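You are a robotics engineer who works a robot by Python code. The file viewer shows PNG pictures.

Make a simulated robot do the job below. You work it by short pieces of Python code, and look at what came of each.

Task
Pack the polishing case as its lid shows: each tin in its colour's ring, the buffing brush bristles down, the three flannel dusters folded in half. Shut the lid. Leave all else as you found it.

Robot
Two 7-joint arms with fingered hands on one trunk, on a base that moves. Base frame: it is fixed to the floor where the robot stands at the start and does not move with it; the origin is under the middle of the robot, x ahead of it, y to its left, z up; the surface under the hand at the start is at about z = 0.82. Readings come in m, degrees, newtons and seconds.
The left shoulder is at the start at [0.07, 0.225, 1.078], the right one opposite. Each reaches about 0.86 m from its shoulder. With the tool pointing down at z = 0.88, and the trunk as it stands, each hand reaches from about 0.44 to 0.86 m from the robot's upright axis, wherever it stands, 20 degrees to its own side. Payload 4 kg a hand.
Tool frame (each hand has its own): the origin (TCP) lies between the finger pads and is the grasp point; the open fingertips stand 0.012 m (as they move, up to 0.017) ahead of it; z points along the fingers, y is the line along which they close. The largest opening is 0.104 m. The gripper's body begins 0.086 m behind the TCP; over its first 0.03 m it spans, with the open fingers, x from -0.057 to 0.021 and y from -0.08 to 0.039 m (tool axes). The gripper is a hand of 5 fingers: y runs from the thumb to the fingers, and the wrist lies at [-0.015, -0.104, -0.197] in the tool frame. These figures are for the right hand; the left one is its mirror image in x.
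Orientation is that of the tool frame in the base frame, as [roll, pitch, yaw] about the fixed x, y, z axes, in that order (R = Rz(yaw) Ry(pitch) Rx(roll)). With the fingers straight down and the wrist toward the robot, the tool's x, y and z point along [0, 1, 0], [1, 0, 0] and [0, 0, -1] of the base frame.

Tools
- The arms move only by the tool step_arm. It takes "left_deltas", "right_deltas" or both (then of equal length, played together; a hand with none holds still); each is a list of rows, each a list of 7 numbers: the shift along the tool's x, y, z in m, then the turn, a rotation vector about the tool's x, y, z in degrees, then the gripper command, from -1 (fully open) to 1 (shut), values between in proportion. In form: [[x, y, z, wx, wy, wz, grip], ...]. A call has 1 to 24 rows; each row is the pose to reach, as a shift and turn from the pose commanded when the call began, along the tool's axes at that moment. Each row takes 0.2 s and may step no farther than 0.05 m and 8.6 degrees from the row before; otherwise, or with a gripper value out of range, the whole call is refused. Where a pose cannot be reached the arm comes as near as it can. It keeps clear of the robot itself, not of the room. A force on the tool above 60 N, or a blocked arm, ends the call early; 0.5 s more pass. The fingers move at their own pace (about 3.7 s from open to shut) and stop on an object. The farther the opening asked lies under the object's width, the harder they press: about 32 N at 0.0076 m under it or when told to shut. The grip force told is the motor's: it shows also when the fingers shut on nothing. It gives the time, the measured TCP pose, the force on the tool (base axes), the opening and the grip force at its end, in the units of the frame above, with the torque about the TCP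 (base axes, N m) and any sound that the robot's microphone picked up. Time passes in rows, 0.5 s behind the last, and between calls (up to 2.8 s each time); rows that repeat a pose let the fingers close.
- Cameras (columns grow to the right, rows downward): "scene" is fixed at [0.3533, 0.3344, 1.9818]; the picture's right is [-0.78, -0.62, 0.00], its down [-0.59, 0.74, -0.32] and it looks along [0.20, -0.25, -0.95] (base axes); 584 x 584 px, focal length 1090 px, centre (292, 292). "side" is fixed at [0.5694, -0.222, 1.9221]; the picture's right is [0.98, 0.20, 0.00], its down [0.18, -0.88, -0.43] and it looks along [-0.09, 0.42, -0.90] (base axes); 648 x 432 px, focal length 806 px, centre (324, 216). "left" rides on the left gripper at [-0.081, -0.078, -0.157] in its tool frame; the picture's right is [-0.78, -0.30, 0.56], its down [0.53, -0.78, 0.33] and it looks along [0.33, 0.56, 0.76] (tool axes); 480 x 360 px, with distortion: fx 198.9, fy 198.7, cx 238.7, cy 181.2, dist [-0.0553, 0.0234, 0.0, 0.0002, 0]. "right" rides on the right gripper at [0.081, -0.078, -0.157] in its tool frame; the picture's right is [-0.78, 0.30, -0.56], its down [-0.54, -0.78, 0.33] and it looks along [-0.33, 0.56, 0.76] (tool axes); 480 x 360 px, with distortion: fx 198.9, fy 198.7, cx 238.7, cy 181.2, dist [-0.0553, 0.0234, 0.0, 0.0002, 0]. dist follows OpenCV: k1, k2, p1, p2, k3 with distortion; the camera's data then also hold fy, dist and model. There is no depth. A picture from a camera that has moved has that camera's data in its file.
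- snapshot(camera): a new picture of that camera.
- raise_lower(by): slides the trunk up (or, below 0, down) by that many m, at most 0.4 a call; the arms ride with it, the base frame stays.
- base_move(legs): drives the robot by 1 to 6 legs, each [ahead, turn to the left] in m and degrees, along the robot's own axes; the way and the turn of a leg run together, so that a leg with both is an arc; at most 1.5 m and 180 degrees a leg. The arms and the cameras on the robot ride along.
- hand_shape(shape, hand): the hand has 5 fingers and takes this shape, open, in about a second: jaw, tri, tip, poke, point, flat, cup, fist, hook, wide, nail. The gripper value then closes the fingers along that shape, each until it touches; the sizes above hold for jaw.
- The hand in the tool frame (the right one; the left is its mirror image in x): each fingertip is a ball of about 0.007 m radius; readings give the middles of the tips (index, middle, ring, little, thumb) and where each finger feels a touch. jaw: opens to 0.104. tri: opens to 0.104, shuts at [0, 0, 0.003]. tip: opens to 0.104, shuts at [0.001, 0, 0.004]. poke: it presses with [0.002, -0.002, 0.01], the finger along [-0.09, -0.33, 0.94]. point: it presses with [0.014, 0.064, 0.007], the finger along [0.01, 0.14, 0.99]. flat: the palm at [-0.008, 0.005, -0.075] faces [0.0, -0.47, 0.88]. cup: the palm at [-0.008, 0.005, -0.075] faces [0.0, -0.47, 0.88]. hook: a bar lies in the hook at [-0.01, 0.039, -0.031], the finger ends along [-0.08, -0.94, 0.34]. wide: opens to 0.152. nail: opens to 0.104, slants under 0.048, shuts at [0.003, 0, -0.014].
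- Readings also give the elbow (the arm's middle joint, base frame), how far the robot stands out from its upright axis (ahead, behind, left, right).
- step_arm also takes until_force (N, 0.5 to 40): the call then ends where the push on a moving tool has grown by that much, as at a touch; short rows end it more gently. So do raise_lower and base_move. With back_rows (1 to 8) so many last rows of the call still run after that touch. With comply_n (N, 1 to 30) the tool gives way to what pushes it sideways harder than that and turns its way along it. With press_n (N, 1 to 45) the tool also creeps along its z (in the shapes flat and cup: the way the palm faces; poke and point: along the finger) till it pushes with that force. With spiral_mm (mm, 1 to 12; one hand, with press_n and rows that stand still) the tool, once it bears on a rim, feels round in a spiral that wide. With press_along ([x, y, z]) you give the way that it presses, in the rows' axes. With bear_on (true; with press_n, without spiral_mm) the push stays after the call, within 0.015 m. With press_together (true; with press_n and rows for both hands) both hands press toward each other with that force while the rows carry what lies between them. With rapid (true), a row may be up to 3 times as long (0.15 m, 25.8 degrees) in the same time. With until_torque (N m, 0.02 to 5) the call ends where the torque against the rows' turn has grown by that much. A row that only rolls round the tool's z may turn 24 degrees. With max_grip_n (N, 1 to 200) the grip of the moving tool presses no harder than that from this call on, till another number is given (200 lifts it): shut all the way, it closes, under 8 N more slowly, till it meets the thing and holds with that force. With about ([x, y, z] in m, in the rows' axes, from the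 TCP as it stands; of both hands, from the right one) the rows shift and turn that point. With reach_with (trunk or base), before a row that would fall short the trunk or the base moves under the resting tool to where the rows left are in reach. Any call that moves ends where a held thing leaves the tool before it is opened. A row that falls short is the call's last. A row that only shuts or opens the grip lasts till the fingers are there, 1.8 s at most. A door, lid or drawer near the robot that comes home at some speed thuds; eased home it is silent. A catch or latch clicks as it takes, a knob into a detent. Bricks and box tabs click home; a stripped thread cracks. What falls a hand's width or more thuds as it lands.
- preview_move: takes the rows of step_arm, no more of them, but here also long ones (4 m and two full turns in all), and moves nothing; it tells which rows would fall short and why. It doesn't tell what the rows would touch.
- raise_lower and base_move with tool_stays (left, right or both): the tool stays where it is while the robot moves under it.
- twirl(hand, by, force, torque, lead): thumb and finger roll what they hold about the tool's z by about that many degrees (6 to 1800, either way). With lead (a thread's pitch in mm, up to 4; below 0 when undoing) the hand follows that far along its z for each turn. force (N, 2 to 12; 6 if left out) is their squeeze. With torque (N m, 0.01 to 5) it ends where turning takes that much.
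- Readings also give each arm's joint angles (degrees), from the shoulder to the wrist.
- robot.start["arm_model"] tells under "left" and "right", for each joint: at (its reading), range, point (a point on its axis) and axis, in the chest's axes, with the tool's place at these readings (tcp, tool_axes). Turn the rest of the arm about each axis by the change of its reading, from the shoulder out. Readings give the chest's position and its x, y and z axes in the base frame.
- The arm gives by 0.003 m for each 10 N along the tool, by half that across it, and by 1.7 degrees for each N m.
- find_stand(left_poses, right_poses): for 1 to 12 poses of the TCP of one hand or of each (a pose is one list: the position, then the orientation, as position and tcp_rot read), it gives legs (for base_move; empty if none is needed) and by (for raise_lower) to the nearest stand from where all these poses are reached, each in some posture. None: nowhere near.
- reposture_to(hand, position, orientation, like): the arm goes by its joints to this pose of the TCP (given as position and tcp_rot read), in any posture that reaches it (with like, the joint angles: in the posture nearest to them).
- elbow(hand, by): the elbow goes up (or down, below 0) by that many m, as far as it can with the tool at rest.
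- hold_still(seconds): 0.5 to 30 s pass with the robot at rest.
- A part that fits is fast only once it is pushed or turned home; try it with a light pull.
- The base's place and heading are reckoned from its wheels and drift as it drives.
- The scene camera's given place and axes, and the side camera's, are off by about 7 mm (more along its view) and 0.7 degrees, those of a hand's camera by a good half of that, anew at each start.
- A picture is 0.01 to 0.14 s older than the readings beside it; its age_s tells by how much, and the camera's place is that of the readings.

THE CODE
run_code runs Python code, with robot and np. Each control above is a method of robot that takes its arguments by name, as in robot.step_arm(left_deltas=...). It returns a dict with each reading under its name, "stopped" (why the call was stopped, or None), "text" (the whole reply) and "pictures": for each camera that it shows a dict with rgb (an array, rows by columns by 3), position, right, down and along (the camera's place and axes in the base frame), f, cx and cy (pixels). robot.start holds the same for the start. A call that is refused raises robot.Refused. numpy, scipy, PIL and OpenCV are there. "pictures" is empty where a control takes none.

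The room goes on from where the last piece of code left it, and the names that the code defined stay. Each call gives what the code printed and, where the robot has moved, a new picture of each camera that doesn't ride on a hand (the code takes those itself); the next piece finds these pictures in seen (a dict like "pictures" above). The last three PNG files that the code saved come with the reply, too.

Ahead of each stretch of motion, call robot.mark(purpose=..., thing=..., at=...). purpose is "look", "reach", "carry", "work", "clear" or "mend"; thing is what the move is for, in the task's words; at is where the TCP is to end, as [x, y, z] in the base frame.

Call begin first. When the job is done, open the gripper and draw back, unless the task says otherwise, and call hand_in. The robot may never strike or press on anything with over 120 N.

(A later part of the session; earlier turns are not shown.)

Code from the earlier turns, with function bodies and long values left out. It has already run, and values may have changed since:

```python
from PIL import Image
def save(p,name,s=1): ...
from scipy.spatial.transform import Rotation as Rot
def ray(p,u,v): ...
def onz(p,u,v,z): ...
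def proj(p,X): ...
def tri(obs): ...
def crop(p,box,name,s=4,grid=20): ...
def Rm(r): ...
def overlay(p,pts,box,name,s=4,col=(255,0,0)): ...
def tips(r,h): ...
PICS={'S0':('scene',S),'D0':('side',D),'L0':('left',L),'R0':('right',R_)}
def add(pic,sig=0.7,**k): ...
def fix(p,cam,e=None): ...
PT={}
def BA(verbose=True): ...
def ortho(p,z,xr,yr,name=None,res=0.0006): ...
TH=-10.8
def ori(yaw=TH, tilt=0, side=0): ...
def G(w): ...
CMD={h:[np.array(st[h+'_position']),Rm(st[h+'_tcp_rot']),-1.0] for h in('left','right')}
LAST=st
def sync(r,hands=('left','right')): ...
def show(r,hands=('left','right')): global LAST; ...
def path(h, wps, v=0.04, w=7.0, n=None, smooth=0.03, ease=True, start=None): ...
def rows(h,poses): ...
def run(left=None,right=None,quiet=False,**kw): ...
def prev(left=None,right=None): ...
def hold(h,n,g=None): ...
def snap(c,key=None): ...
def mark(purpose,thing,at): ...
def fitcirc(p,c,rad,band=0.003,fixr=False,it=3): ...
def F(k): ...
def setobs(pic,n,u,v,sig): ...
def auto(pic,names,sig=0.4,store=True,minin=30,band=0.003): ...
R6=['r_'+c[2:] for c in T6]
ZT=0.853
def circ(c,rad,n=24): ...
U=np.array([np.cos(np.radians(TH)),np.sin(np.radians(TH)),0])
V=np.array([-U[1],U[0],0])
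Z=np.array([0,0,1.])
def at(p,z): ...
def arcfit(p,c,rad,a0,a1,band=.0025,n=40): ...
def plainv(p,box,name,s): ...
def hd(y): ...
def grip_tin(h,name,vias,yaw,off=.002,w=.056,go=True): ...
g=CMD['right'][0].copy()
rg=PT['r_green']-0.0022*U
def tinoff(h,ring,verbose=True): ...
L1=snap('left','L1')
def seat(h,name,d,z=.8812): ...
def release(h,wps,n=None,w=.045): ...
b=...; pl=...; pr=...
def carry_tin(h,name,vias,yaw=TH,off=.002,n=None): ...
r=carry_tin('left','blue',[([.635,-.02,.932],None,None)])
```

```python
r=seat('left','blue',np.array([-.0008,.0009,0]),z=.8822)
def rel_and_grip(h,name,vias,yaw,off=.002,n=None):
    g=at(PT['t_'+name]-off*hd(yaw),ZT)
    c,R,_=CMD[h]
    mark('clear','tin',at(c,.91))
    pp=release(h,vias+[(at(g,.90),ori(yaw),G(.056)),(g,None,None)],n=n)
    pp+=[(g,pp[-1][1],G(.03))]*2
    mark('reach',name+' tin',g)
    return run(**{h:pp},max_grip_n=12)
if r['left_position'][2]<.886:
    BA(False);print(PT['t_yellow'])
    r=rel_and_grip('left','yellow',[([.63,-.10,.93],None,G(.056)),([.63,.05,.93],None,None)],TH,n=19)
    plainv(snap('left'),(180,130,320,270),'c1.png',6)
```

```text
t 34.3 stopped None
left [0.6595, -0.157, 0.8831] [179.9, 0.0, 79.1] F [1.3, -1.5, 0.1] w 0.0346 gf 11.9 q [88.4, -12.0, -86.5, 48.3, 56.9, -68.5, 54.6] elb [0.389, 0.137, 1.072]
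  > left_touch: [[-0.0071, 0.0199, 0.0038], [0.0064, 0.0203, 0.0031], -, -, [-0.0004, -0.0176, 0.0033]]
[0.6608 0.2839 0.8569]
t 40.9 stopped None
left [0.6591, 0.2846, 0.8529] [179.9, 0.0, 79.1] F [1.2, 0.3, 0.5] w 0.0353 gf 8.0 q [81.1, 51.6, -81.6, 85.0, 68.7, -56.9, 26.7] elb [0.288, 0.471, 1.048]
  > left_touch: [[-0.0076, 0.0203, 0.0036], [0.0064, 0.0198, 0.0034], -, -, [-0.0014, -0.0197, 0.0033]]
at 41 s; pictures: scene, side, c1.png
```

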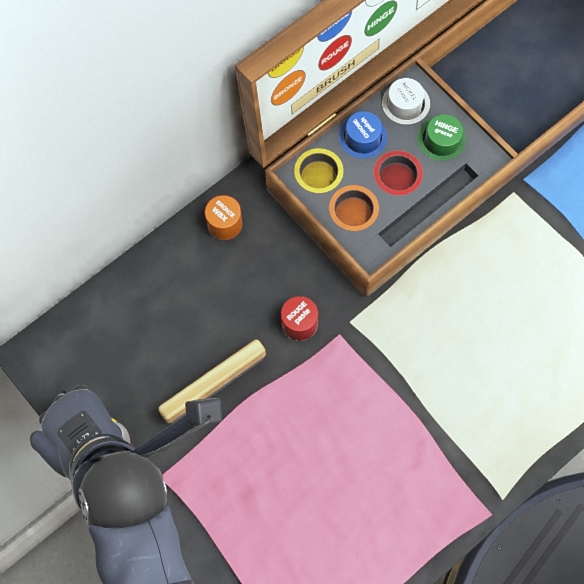

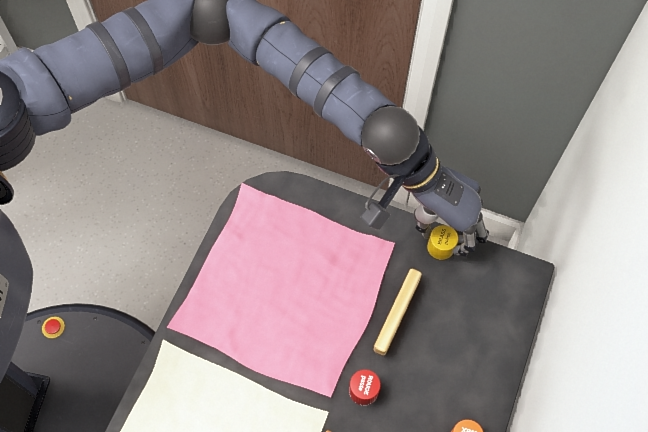

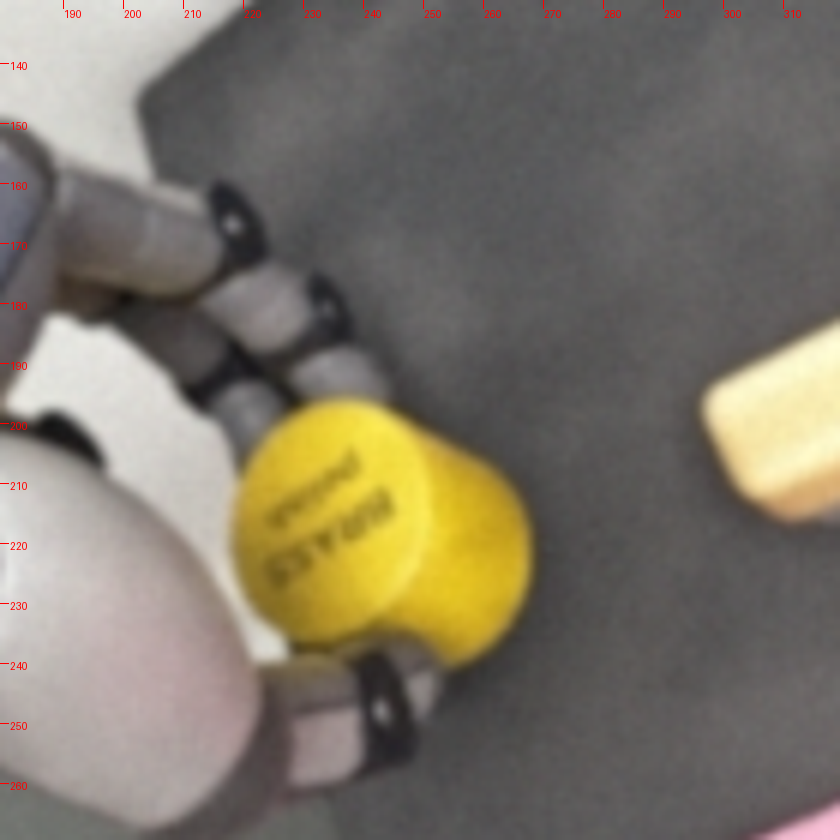

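```python
def uvz(p): return np.array([np.dot(p,U),np.dot(p,V),p[2]])
def W(u,v,z): return u*U+v*V+z*Z
print([ (k,uvz(PT[k])) for k in R6+['r_s1','r_s2','r_s3','r_s4']])
crop(F('L2'),(0,0,240,230),'c1.png',5,grid=10)
crop(F('R6'),(30,0,380,290),'c2.png',4,grid=10)
crop(F('S1'),(225,0,400,200),'c3.png',6,grid=10)
```

```text
[('r_yellow', array([0.6799, 0.035 , 0.8656])), ('r_blue', array([ 0.6801, -0.0311,  0.8657])), ('r_white', array([ 0.6802, -0.0972,  0.8657])), ('r_orange', array([0.6199, 0.0348, 0.8657])), ('r_red', array([ 0.62  , -0.0311,  0.8658])), ('r_green', array([ 0.6202, -0.0973,  0.8657])), ('r_s1', array([0.5793, 0.0352, 0.8655])), ('r_s2', array([0.559 , 0.0347, 0.8656])), ('r_s3', array([ 0.5591, -0.0973,  0.8656])), ('r_s4', array([ 0.5797, -0.097 ,  0.8656]))]
at 41 s; pictures: c1.png, c2.png, c3.png
```

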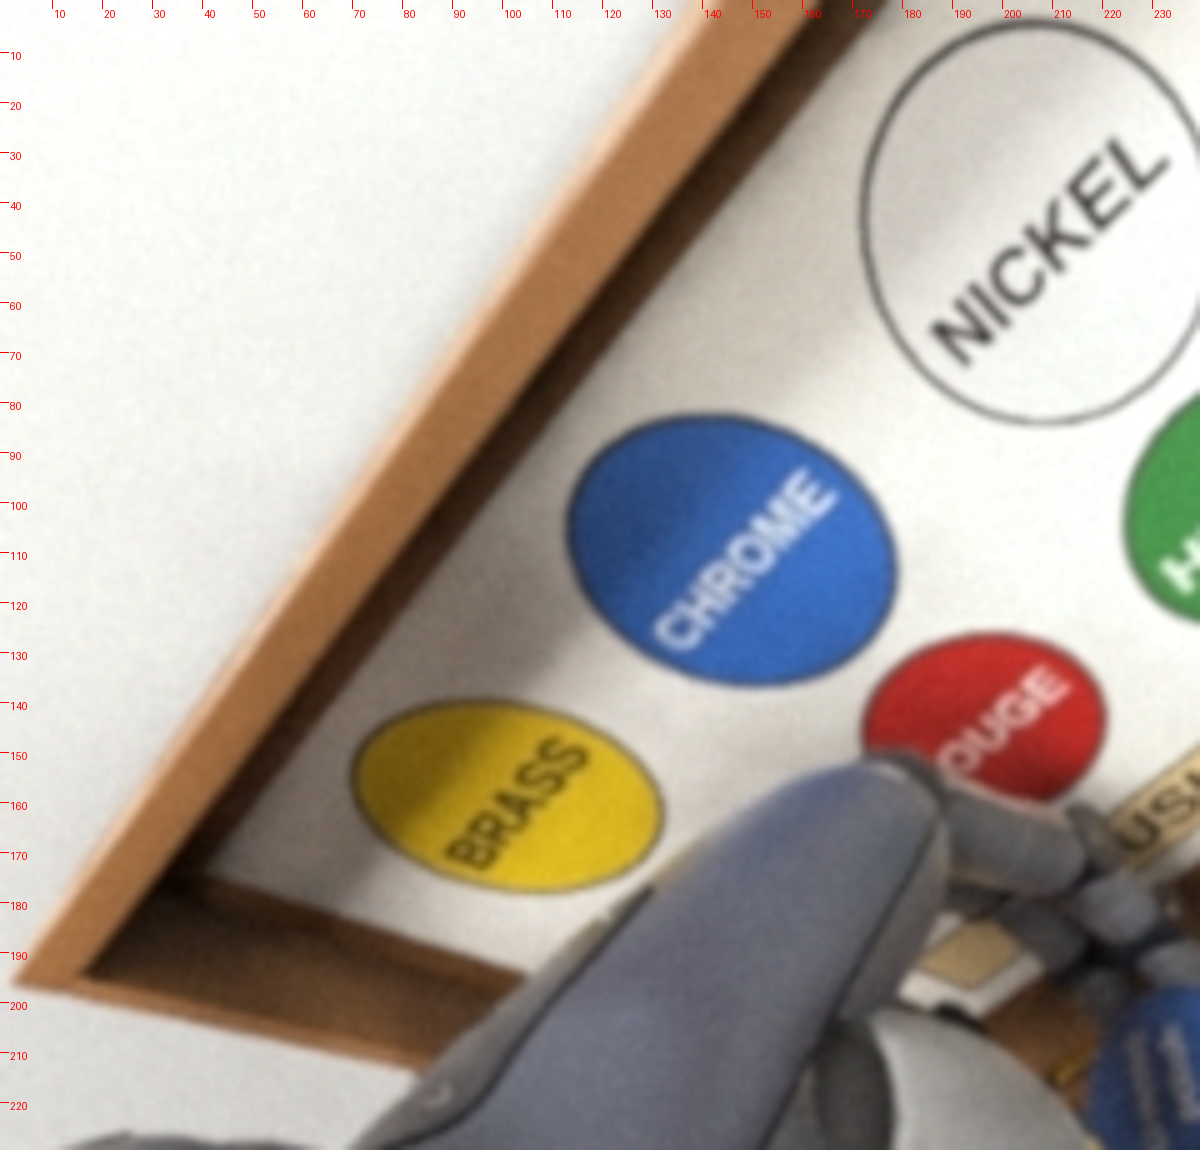

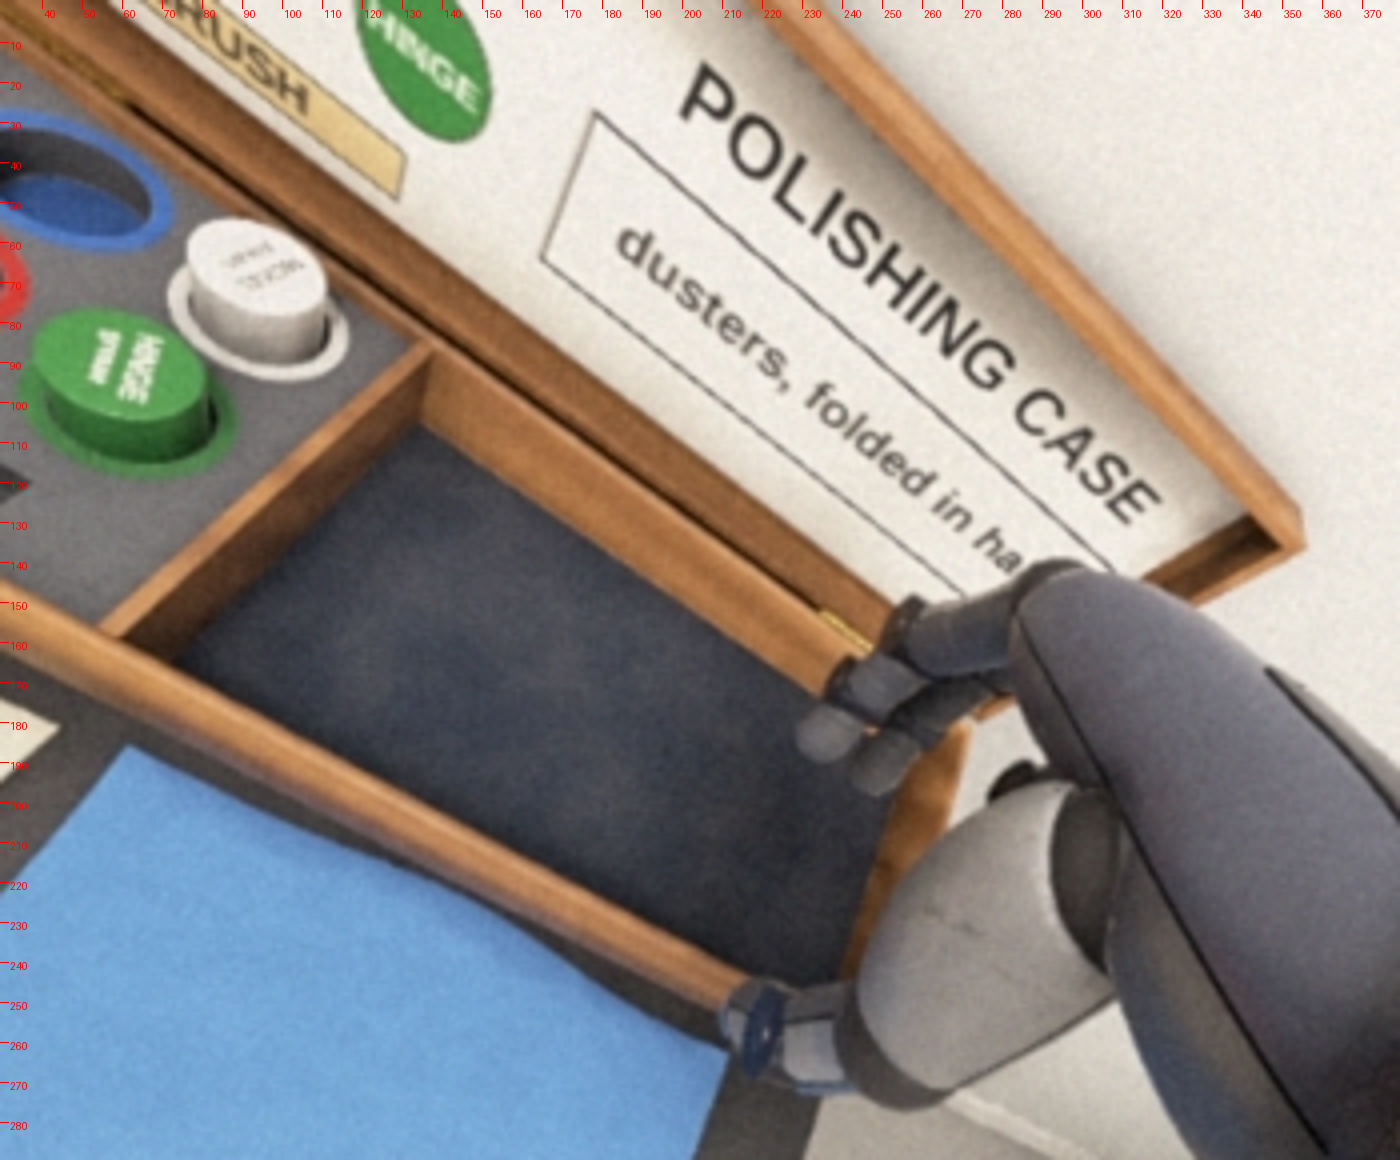

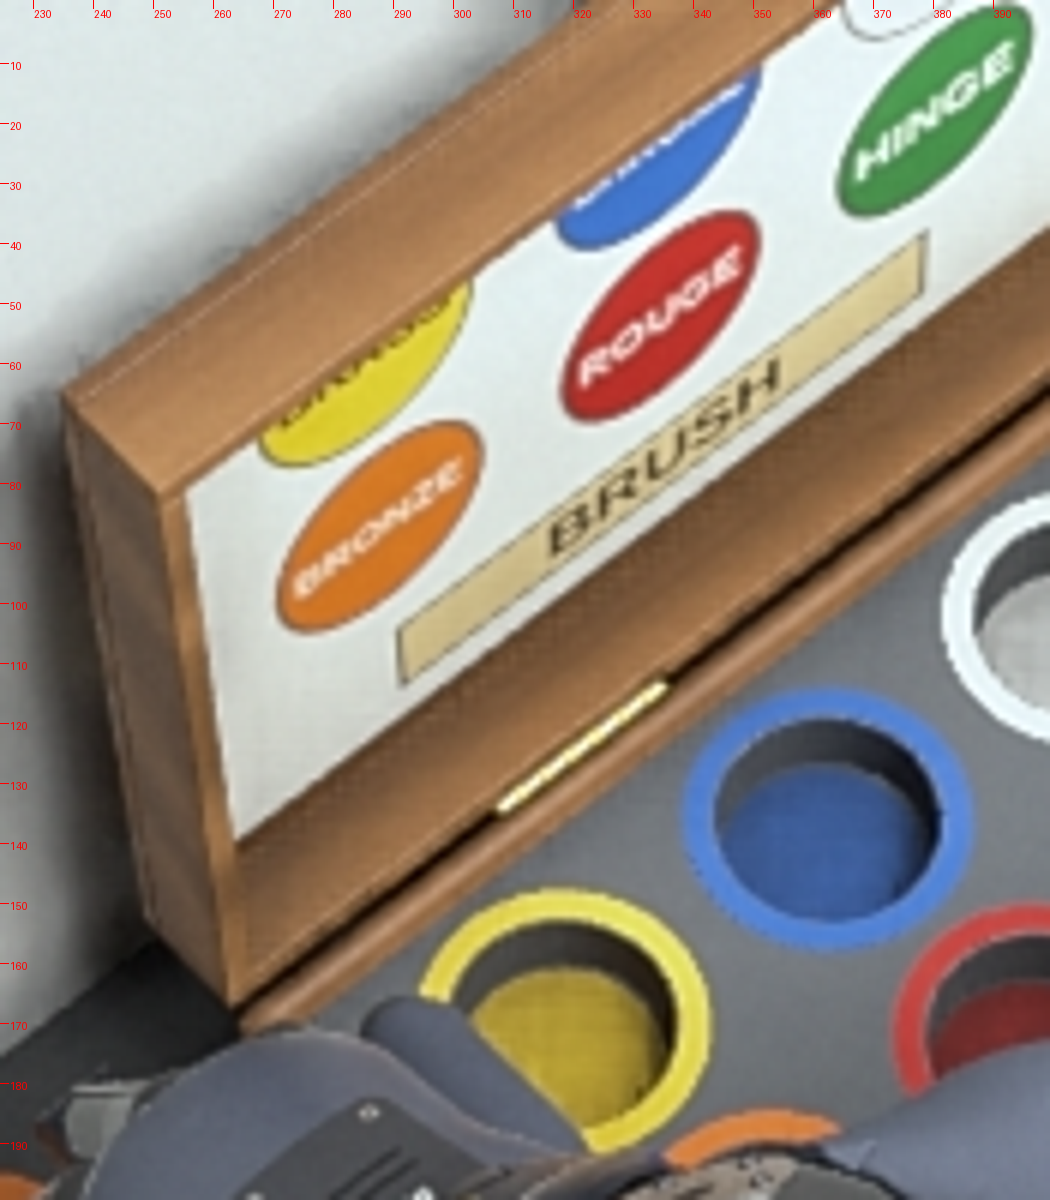

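```python
def onpl(p,u,v,nrm,val):
    o,d=ray(p,u,v);return o+d*(val-o@nrm)/(d@nrm)
def T(*o):
    X,e=tri([(F(k),u,v) for k,u,v in o]);return uvz(X),e
print('lid TL outer',T(('L2',2,196),('S1',251.3,81.5)))
print('lid hinge L',T(('S1',263.3,167.3),('R5',110,88),('R3',70,88)))
print('lid back TL',uvz(onpl(F('S1'),235,66,V,.081)),'back BL',uvz(onpl(F('S1'),249,152.5,V,.081)))
print('lid TR',uvz(onpl(F('R6'),356,136,Z,1.045)),uvz(onpl(F('R6'),356,136,U,.737)))
print('div back top',T(('R6',137.5,86),('L2',331,146),('S1',418.5,61)))
print('div back bottom',T(('R6',134.5,105),('S1',431.5,67),('R5',252.5,209)))
print('div front',T(('R6',60,158.5),('R5',214.5,313),('S3',516,154.5)))
for nm,(u,v,z) in dict(BRtop=(272,182,.869),FLfloor=(74,166,.828),Rfloor=(239.5,243,.828),Rfloor2=(253,200,.828),Bfloor=(235,173,.828),fronttop=(213,244,.869),blueA=(61.5,185.5,.822),blueB=(212,262.5,.822),blueedge=(177,360,.822),tabR=(235,275,.82),tabR2=(210,360,.82)).items(): print(nm,uvz(onz(F('R6'),u,v,z)))
print('knob',uvz(onpl(F('R5'),421,121.5,V,-.17)),uvz(onpl(F('R5'),400,132,V,-.17)))
for k in PT:
    if k[0]=='c': print(k,uvz(PT[k]))
print('wall',uvz(onz(F('S0'),30,323.5,.82)),uvz(onz(F('S0'),230,170,.82)))
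print('front edge',uvz(onz(F('S0'),500,537,.82)),uvz(onz(F('S0'),584,455,.82)))
```

```text
lid TL outer (array([0.7294, 0.0828, 1.0491]), [0.0006, 0.0006])
lid hinge L (array([0.7206, 0.082 , 0.8708]), [0.0008, 0.002, 0.0018])
lid back TL [0.7575 0.081  1.0411] back BL [0.7481 0.081  0.8658]
lid TR [ 0.7444 -0.4544  1.045 ] [ 0.737  -0.4489  1.0479]
div back top (array([ 0.7107, -0.1432,  0.872 ]), [0.0012, 0.0006, 0.0015])
div back bottom (array([ 0.6936, -0.1569,  0.8578]), [0.005, 0.0057, 0.0044])
div front (array([ 0.5497, -0.1458,  0.872 ]), [0.0004, 0.0008, 0.0008])
BRtop [ 0.7194 -0.445   0.869 ]
FLfloor [ 0.5629 -0.1485  0.828 ]
Rfloor [ 0.583 -0.438  0.828]
Rfloor2 [ 0.6814 -0.4376  0.828 ]
Bfloor [ 0.7135 -0.3752  0.828 ]
fronttop [ 0.5469 -0.3704  0.869 ]
blueA [ 0.5337 -0.1528  0.822 ]
blueB [ 0.5309 -0.4012  0.822 ]
blueedge [ 0.3951 -0.4034  0.822 ]
tabR [ 0.5289 -0.454   0.82  ]
tabR2 [ 0.4039 -0.4556  0.82  ]
knob [ 0.7297 -0.17    1.0705] [ 0.7283 -0.17    1.0549]
c_blueA [ 0.5327 -0.1536  0.8217]
c_creamA [0.5324 0.1157 0.8216]
c_creamB [ 0.528  -0.1345  0.8217]
c_creamC [0.2798 0.1213 0.8219]
c_pinkA [0.5317 0.384  0.8218]
c_pinkB [0.528  0.1329 0.8219]
c_pinkC [0.276  0.14   0.8216]
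c_pinkD [0.2793 0.3904 0.8217]
c_tc [0.7594 0.4394 0.8216]
wall [0.7613 0.3892 0.82  ] [0.7638 0.0996 0.82  ]
front edge [0.2535 0.1495 0.82  ] [0.2583 0.0213 0.82  ]
at 41 s; pictures: none, as the robot has not moved
```

```python
r=carry_tin('left','yellow',[([.635,.03,.932],ori(-2),None),([.645,-.075,.93],None,None)],yaw=-2,off=.0027)
if r: d=tinoff('left','r_yellow')
```

```text
every row is in reach
left fingertips at the last pose, as now bent (base frame): [[0.697, -0.103, 0.901], [0.696, -0.085, 0.902], [0.666, -0.068, 0.967], [0.666, -0.057, 0.972], [0.648, -0.092, 0.902]]
t 44.6 stopped None
left [0.6723, -0.0931, 0.9051] [180.0, -0.1, 87.8] F [1.3, 1.7, 0.1] w 0.0338 gf 8.6 q [90.4, -3.5, -85.7, 56.9, 56.0, -74.8, 61.5] elb [0.398, 0.185, 1.083]
  > left_touch: [[-0.008, 0.0204, 0.0044], [0.0064, 0.0186, 0.0035], -, -, [-0.0002, -0.0193, 0.0029]]
ring (array([ 0.6738, -0.0923,  0.8656]), 40) [ 0.6744 -0.093   0.8656] 
bottom (array([ 0.6734, -0.0944,  0.8733]), 38) top (array([ 0.6745, -0.0944,  0.9091]), np.float64(0.020000598634151243), 40) 
shift [0.4175 2.0921]
at 45 s; pictures: scene, side, c1.png
```

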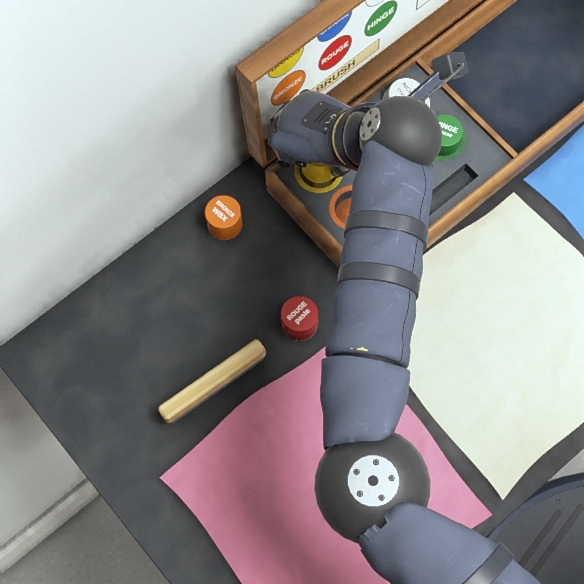

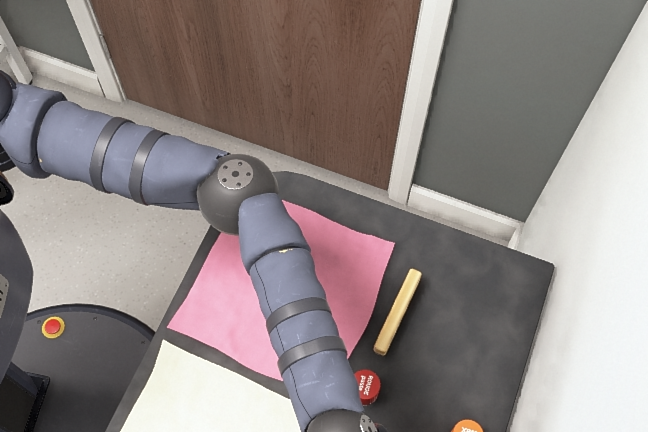

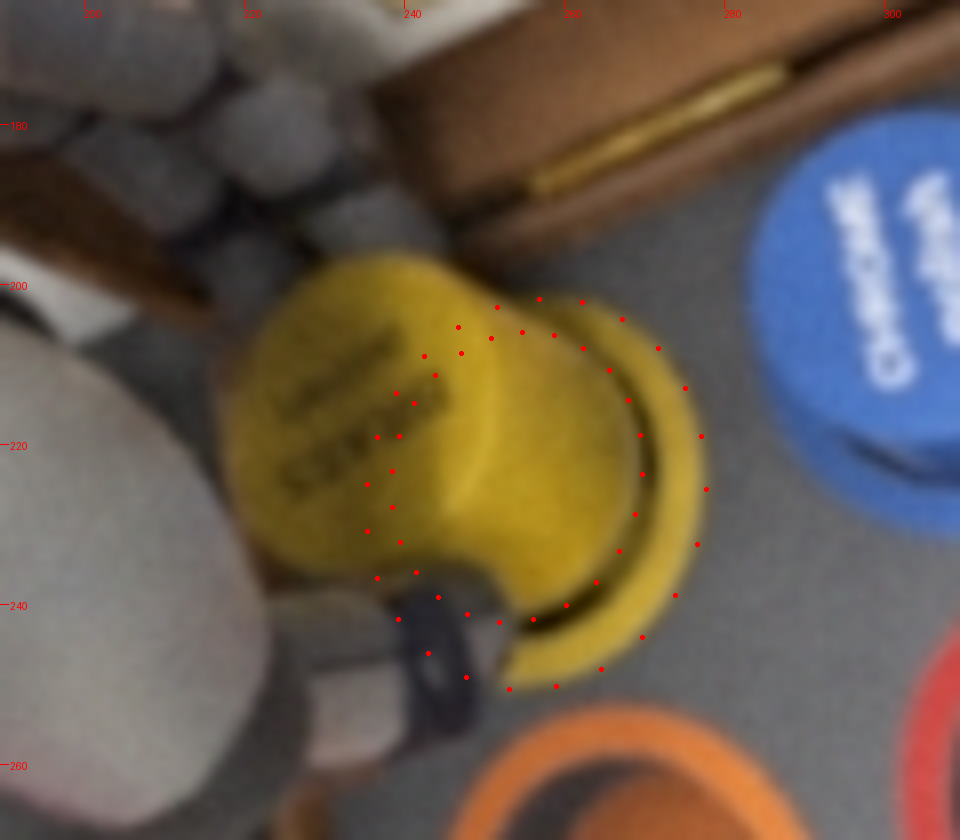

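```python
r=seat('left','yellow',np.array([0,.0017,0]),z=.8822)
p=F('R3');tcp=np.array([0.6494,-0.2235,0.9051]);Rt=Rm([-179.8,0,79.2])
for nm,u,v in[('PIP',252.5,160.8),('PIPout',253,153.5),('PIPout2',248,158),('DIP',236.7,177.5),('MCP',295,140)]:
    for x in(.009,.016): print(nm,x,Rt.T@(onpl(p,u,v,Rt[:,0],tcp@Rt[:,0]+x)-tcp))
crop(F('D0'),(480,230,600,432),'c1.png',5,grid=10)
for u,v in[(555,270),(540,322),(508,428)]: print(uvz(onz(F('D0'),u,v,.82)))
```

```text
t 46.1 stopped None
left [0.6721, -0.0909, 0.883] [179.9, 0.0, 87.8] F [-0.1, -1.0, 1.5] w 0.0338 gf 8.7 q [88.3, -2.9, -86.5, 57.8, 54.2, -73.4, 62.7] elb [0.398, 0.188, 1.07]
  > left_touch: [[-0.0078, 0.0196, 0.0043], [0.0057, 0.0187, 0.0038], -, -, [-0.0004, -0.0191, 0.0025]]
PIP 0.009 [ 0.009   0.0578 -0.014 ]
PIP 0.016 [ 0.016   0.0441 -0.0285]
PIPout 0.009 [ 0.009   0.0714 -0.0092]
PIPout 0.016 [ 0.016   0.0564 -0.0242]
PIPout2 0.009 [ 0.009   0.0695 -0.0009]
PIPout2 0.016 [ 0.016   0.0546 -0.0167]
DIP 0.009 [0.009  0.0459 0.0091]
DIP 0.016 [ 0.016   0.0335 -0.0078]
MCP 0.009 [ 0.009   0.0468 -0.0728]
MCP 0.016 [ 0.016   0.0342 -0.0812]
[0.7643 0.432  0.82  ]
[0.7648 0.3462 0.82  ]
[0.764  0.1852 0.82  ]
at 46 s; pictures: scene, side, c1.png
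```

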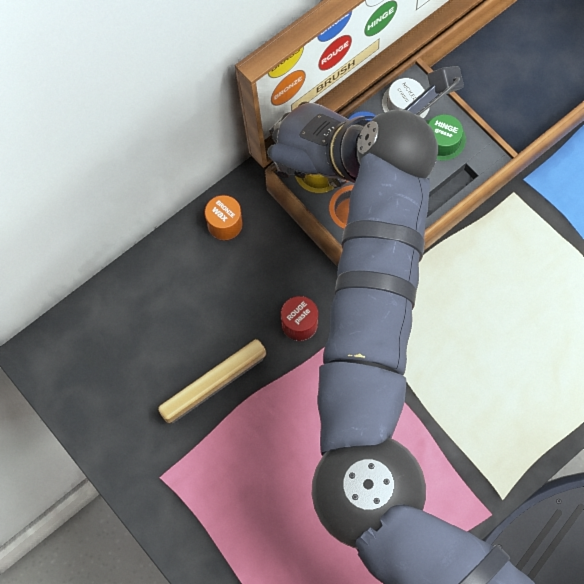

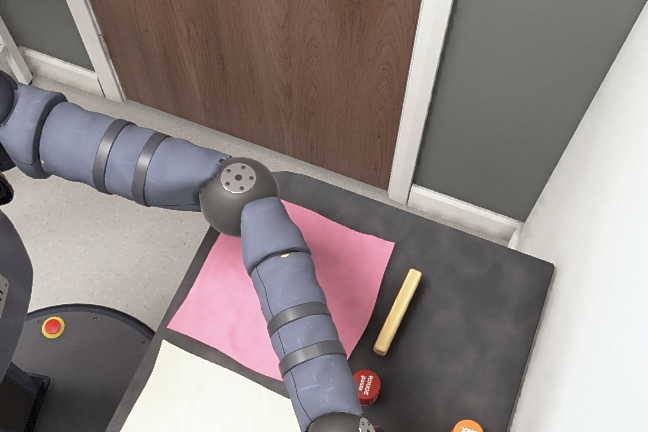

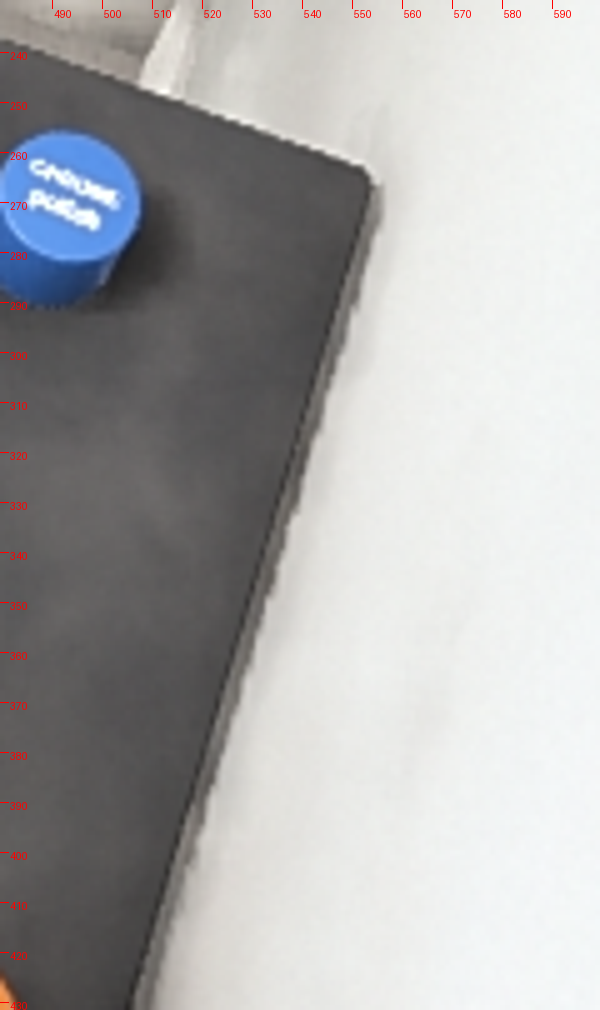

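```python
c=CMD['left'][0].copy();YO=TH+18
g=at(PT['t_orange']-.0035*hd(YO),.847);Ro=ori(YO,18)
mark('clear','yellow tin',at(c-.04*U,.92))
pp=release('left',[(at(c-.045*U+.005*V,.922),None,G(.054)),(W(.65,.14,.915),Ro,None),(at(g-.012*U,.888),None,None)],n=11)
q=prev(left=pp+[(g,Ro,0)])
if 'every row is in reach' in q['text']:
    mark('reach','orange tin',g)
    r=run(left=pp)
    L3=snap('left','L3');auto('L3',['t_orange'],.5,minin=40);save(L3,'c1.png',2)
    Dn=snap('side');Sn=snap('scene');crop(Sn,(140,110,340,310),'c2.png',5)
```

```text
every row is in reach
left fingertips at the last pose, as now bent (base frame): [[0.751, 0.005, 0.851], [0.748, 0.023, 0.851], [0.699, 0.033, 0.908], [0.695, 0.044, 0.912], [0.704, 0.008, 0.837]]
t 49.9 stopped None
left [0.7138, 0.0126, 0.8881] [161.8, 0.0, 97.2] F [2.0, 0.5, 1.2] w 0.0535 gf 0.2 q [88.3, 12.2, -93.8, 75.6, 34.7, -71.7, 82.5] elb [0.397, 0.275, 1.067]
L3 t_orange [0.7287 0.0123 0.8571] 0.02 54 d [-0.1108  1.2019]
at 50 s; pictures: scene, side, c1.png, c2.png
```

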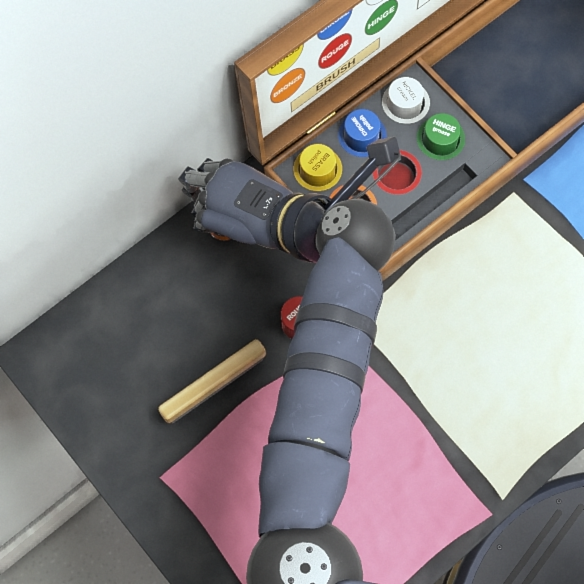

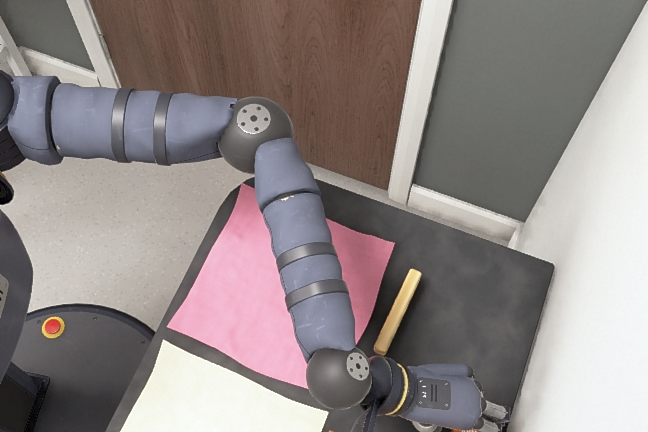

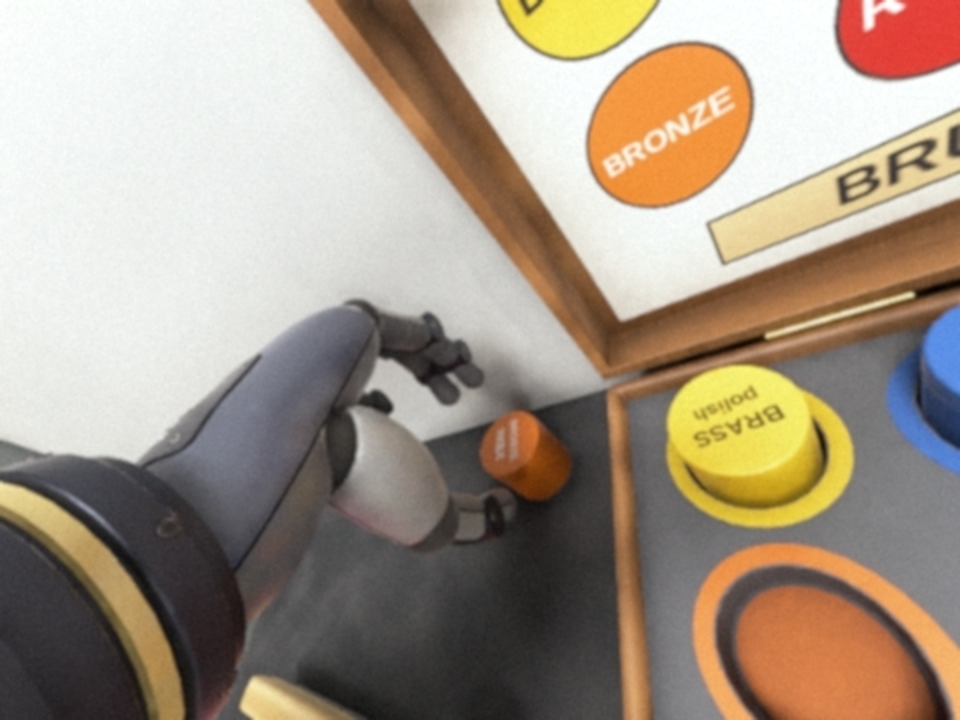

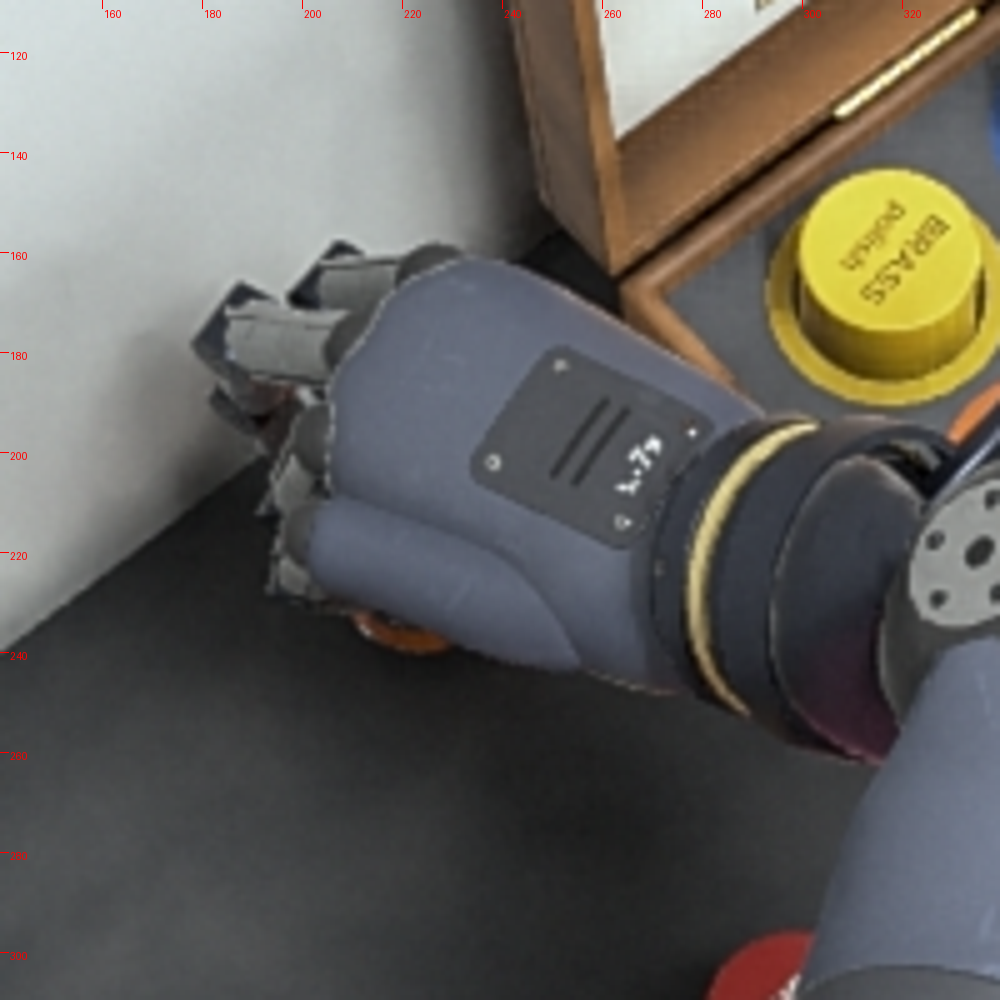

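```python
for z in(.92,.93,.94): print('midPIP',uvz(onz(Sn,178.3,178,z)),uvz(onz(Sn,187.5,166.5,z)),'index',uvz(onz(Sn,206.5,158,z)))
crop(Dn,(450,370,560,432),'c1.png',8,grid=10)
PICS['S7']=('scene',robot.snapshot(camera='scene')['pictures']['scene'])
auto('S7',['r_yellow','r_blue','r_white','r_red','r_green'],store=False,band=.004)
auto('L3',['r_yellow','r_orange'],store=False,band=.004)
a=F('S3')['rgb'][0:310,220:584].astype(int);b=Sn['rgb'][0:310,220:584].astype(int)
Image.fromarray(np.clip(128+(b-a)*2,0,255).astype(np.uint8)).resize((1092,930),Image.BICUBIC).save('c2.png')
```

```text
midPIP [0.7512 0.173  0.92  ] [0.7555 0.1571 0.92  ] index [0.7502 0.1353 0.92  ]
midPIP [0.7468 0.1751 0.93  ] [0.7511 0.1594 0.93  ] index [0.7459 0.1377 0.93  ]
midPIP [0.7425 0.1772 0.94  ] [0.7467 0.1616 0.94  ] index [0.7415 0.1401 0.94  ]
S7 r_yellow [ 0.6768 -0.094   0.8656] 0.0276 55 d [ 2.4116 -0.9881]
S7 r_blue [ 0.6638 -0.1589  0.8657] 0.0276 34 d [ 1.5569 -0.8812]
S7 r_white [ 0.6507 -0.2236  0.8657] 0.0277 55 d [ 0.7284 -0.6705]
S7 r_red [ 0.6048 -0.1469  0.8658] 0.0273 52 d [ 1.6224 -0.1432]
S7 r_green [ 0.5915 -0.2117  0.8657] 0.027 38 d [0.5092 0.0741]
L3 r_yellow [ 0.6767 -0.0924  0.8656] 0.0276 50 d [2.2916 0.5914]
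L3 r_orange [ 0.618  -0.0805  0.8657] 0.0275 41 d [2.5183 1.4117]
at 50 s; pictures: c1.png, c2.png
```

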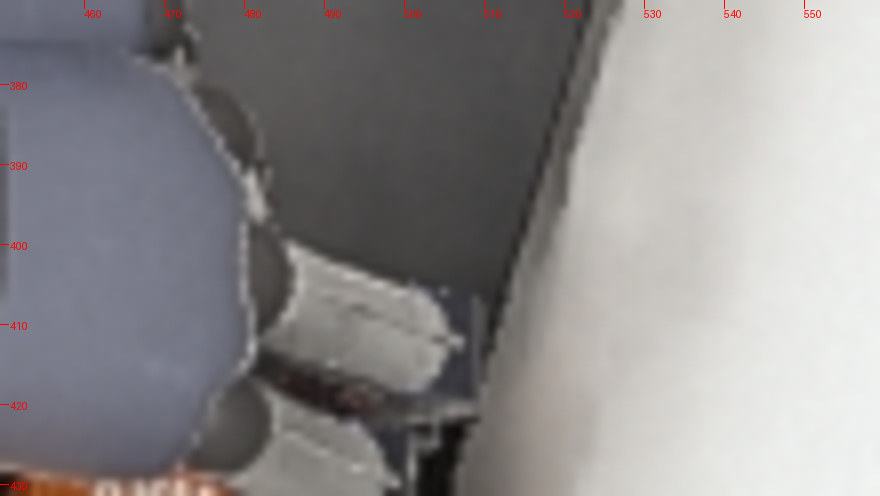

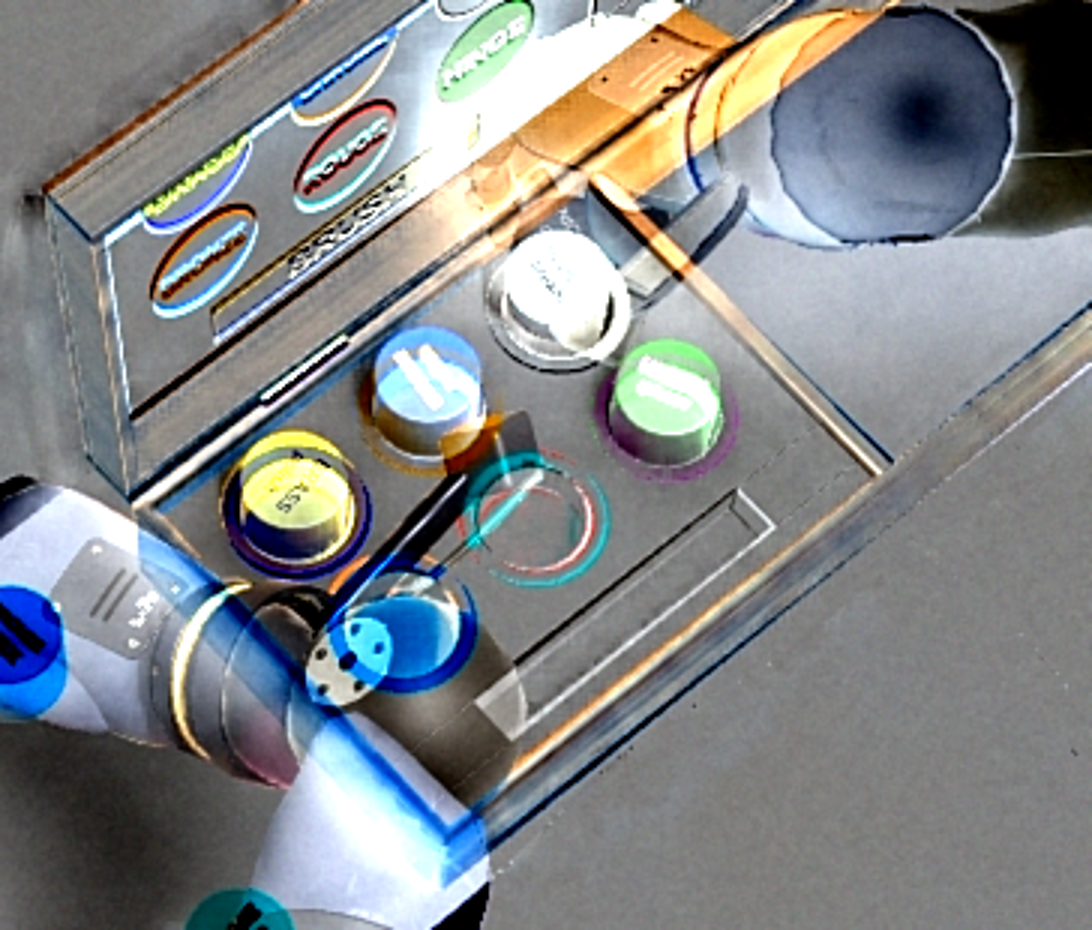

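```python
BA(False)
PT0=dict(PT)
ang=np.radians(-0.75);Rz=Rot.from_euler('z',ang).as_matrix();c0=PT0['r_red']
for k in PT0:
    if k.startswith('r_'): PT[k]=c0+Rz@(PT0[k]-c0)+[.0016,-.0001,0]
print([(k,(PT[k]-PT0[k])[:2]*1000) for k in R6])
YO=TH+25;Ro=ori(YO,18);g=at(PT['t_orange']-.005*hd(YO),.847)
mark('reach','orange tin',g)
r=run(left=path('left',[(at(g,.874),Ro,None),(g,None,None)],n=8,smooth=.006,ease=False),until_force=7)
if not r['stopped']:
    r=run(left=hold('left',2,G(.03)),max_grip_n=12)
plainv(snap('left'),(180,130,320,270),'c1.png',6)
```

```text
[('r_yellow', array([ 2.2972, -1.0361])), ('r_blue', array([ 1.4481, -0.8713])), ('r_white', array([ 0.5996, -0.7049])), ('r_orange', array([ 2.4477, -0.2655])), ('r_red', array([ 1.6, -0.1])), ('r_green', array([0.7498, 0.0658]))]
t 52.3 stopped None
left [0.7233, 0.0106, 0.8465] [162.0, 0.0, 104.2] F [0.9, 0.3, 0.4] w 0.0535 gf 0.0 q [84.0, 7.0, -94.7, 67.6, 31.0, -73.8, 87.6] elb [0.398, 0.245, 1.042]
t 53.8 stopped None
left [0.7233, 0.0106, 0.8471] [162.0, 0.1, 104.2] F [1.0, 0.5, 0.9] w 0.0365 gf 11.5 q [84.1, 7.0, -94.7, 67.6, 31.0, -73.8, 87.6] elb [0.398, 0.246, 1.043]
  > left_touch: [[-0.0054, 0.0222, 0.0025], [0.008, 0.0206, 0.0019], -, -, [-0.0011, -0.0189, 0.0043]]
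at 54 s; pictures: scene, side, c1.png
```

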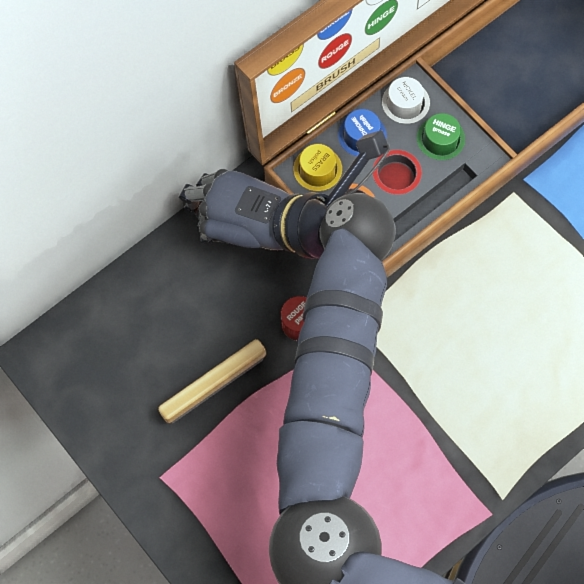

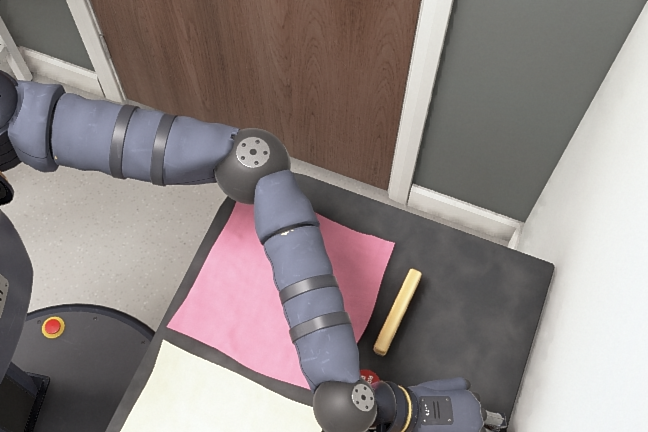

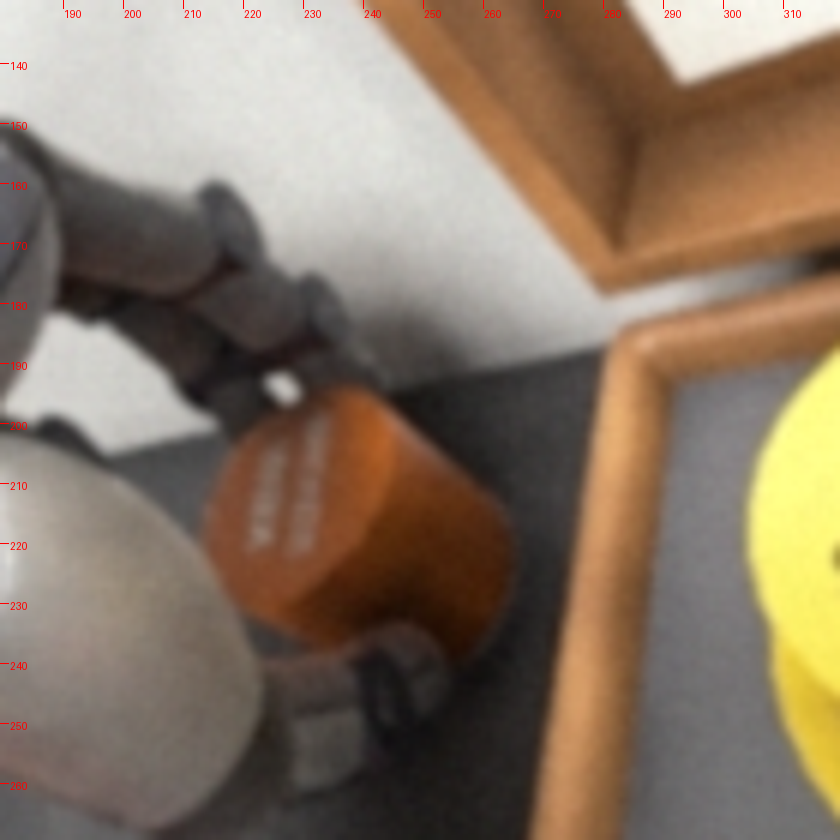

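```python
g=CMD['left'][0].copy();rg=PT['r_orange']-.003*U
mark('carry','orange tin',at(rg,.884))
r=run(left=path('left',[(at(g-.006*U,.885),None,None),(W(.645,.135,.925),None,None),(at(rg-.003*U,.925),ori(TH,18),None),(at(rg,.901),None,None)],n=12,smooth=.018))
p=snap('left');tcp=np.array(r['left_position'])
print('ring',arcfit(p,PT['r_orange'],.0277,-200,-70,band=.002),PT['r_orange'])
for dz in(.008,.010,.012): print('top',fitcirc(p,tcp+.003*U+dz*Z,.02,band=.003,fixr=True))
for dz in(-.025,-.027): print('bot',arcfit(p,tcp+.003*U+dz*Z,.02,-170,-80,band=.0025))
overlay(p,np.vstack([circ(PT['r_orange'],.0277),circ(tcp+.003*U-.026*Z,.02),circ(tcp+.003*U+.010*Z,.02)]),(190,165,310,270),'c1.png',8)
```

```text
t 56.7 stopped None
left [0.6153, -0.0814, 0.9011] [162.0, -0.1, 79.1] F [1.5, 1.3, 1.3] w 0.036 gf 12.1 q [89.3, 10.8, -93.1, 92.8, 34.9, -72.8, 81.6] elb [0.398, 0.267, 1.074]
  > left_touch: [[-0.0061, 0.0209, 0.0034], [0.0079, 0.0216, 0.0019], -, -, [-0.0011, -0.0189, 0.0042]]
ring (array([ 0.6183, -0.0814,  0.8656]), 37) [ 0.6178 -0.0822  0.8656]
top (array([ 0.6217, -0.081 ,  0.9091]), np.float64(0.020003303293696716), 38)
top (array([ 0.6193, -0.0818,  0.9111]), np.float64(0.01999882437075379), 36)
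top (array([ 0.6172, -0.0825,  0.9131]), np.float64(0.019998700236573273), 34)
bot (array([ 0.6177, -0.0825,  0.8761]), 32)
bot (array([ 0.6193, -0.0818,  0.8741]), 33)
at 57 s; pictures: scene, side, c1.png
```

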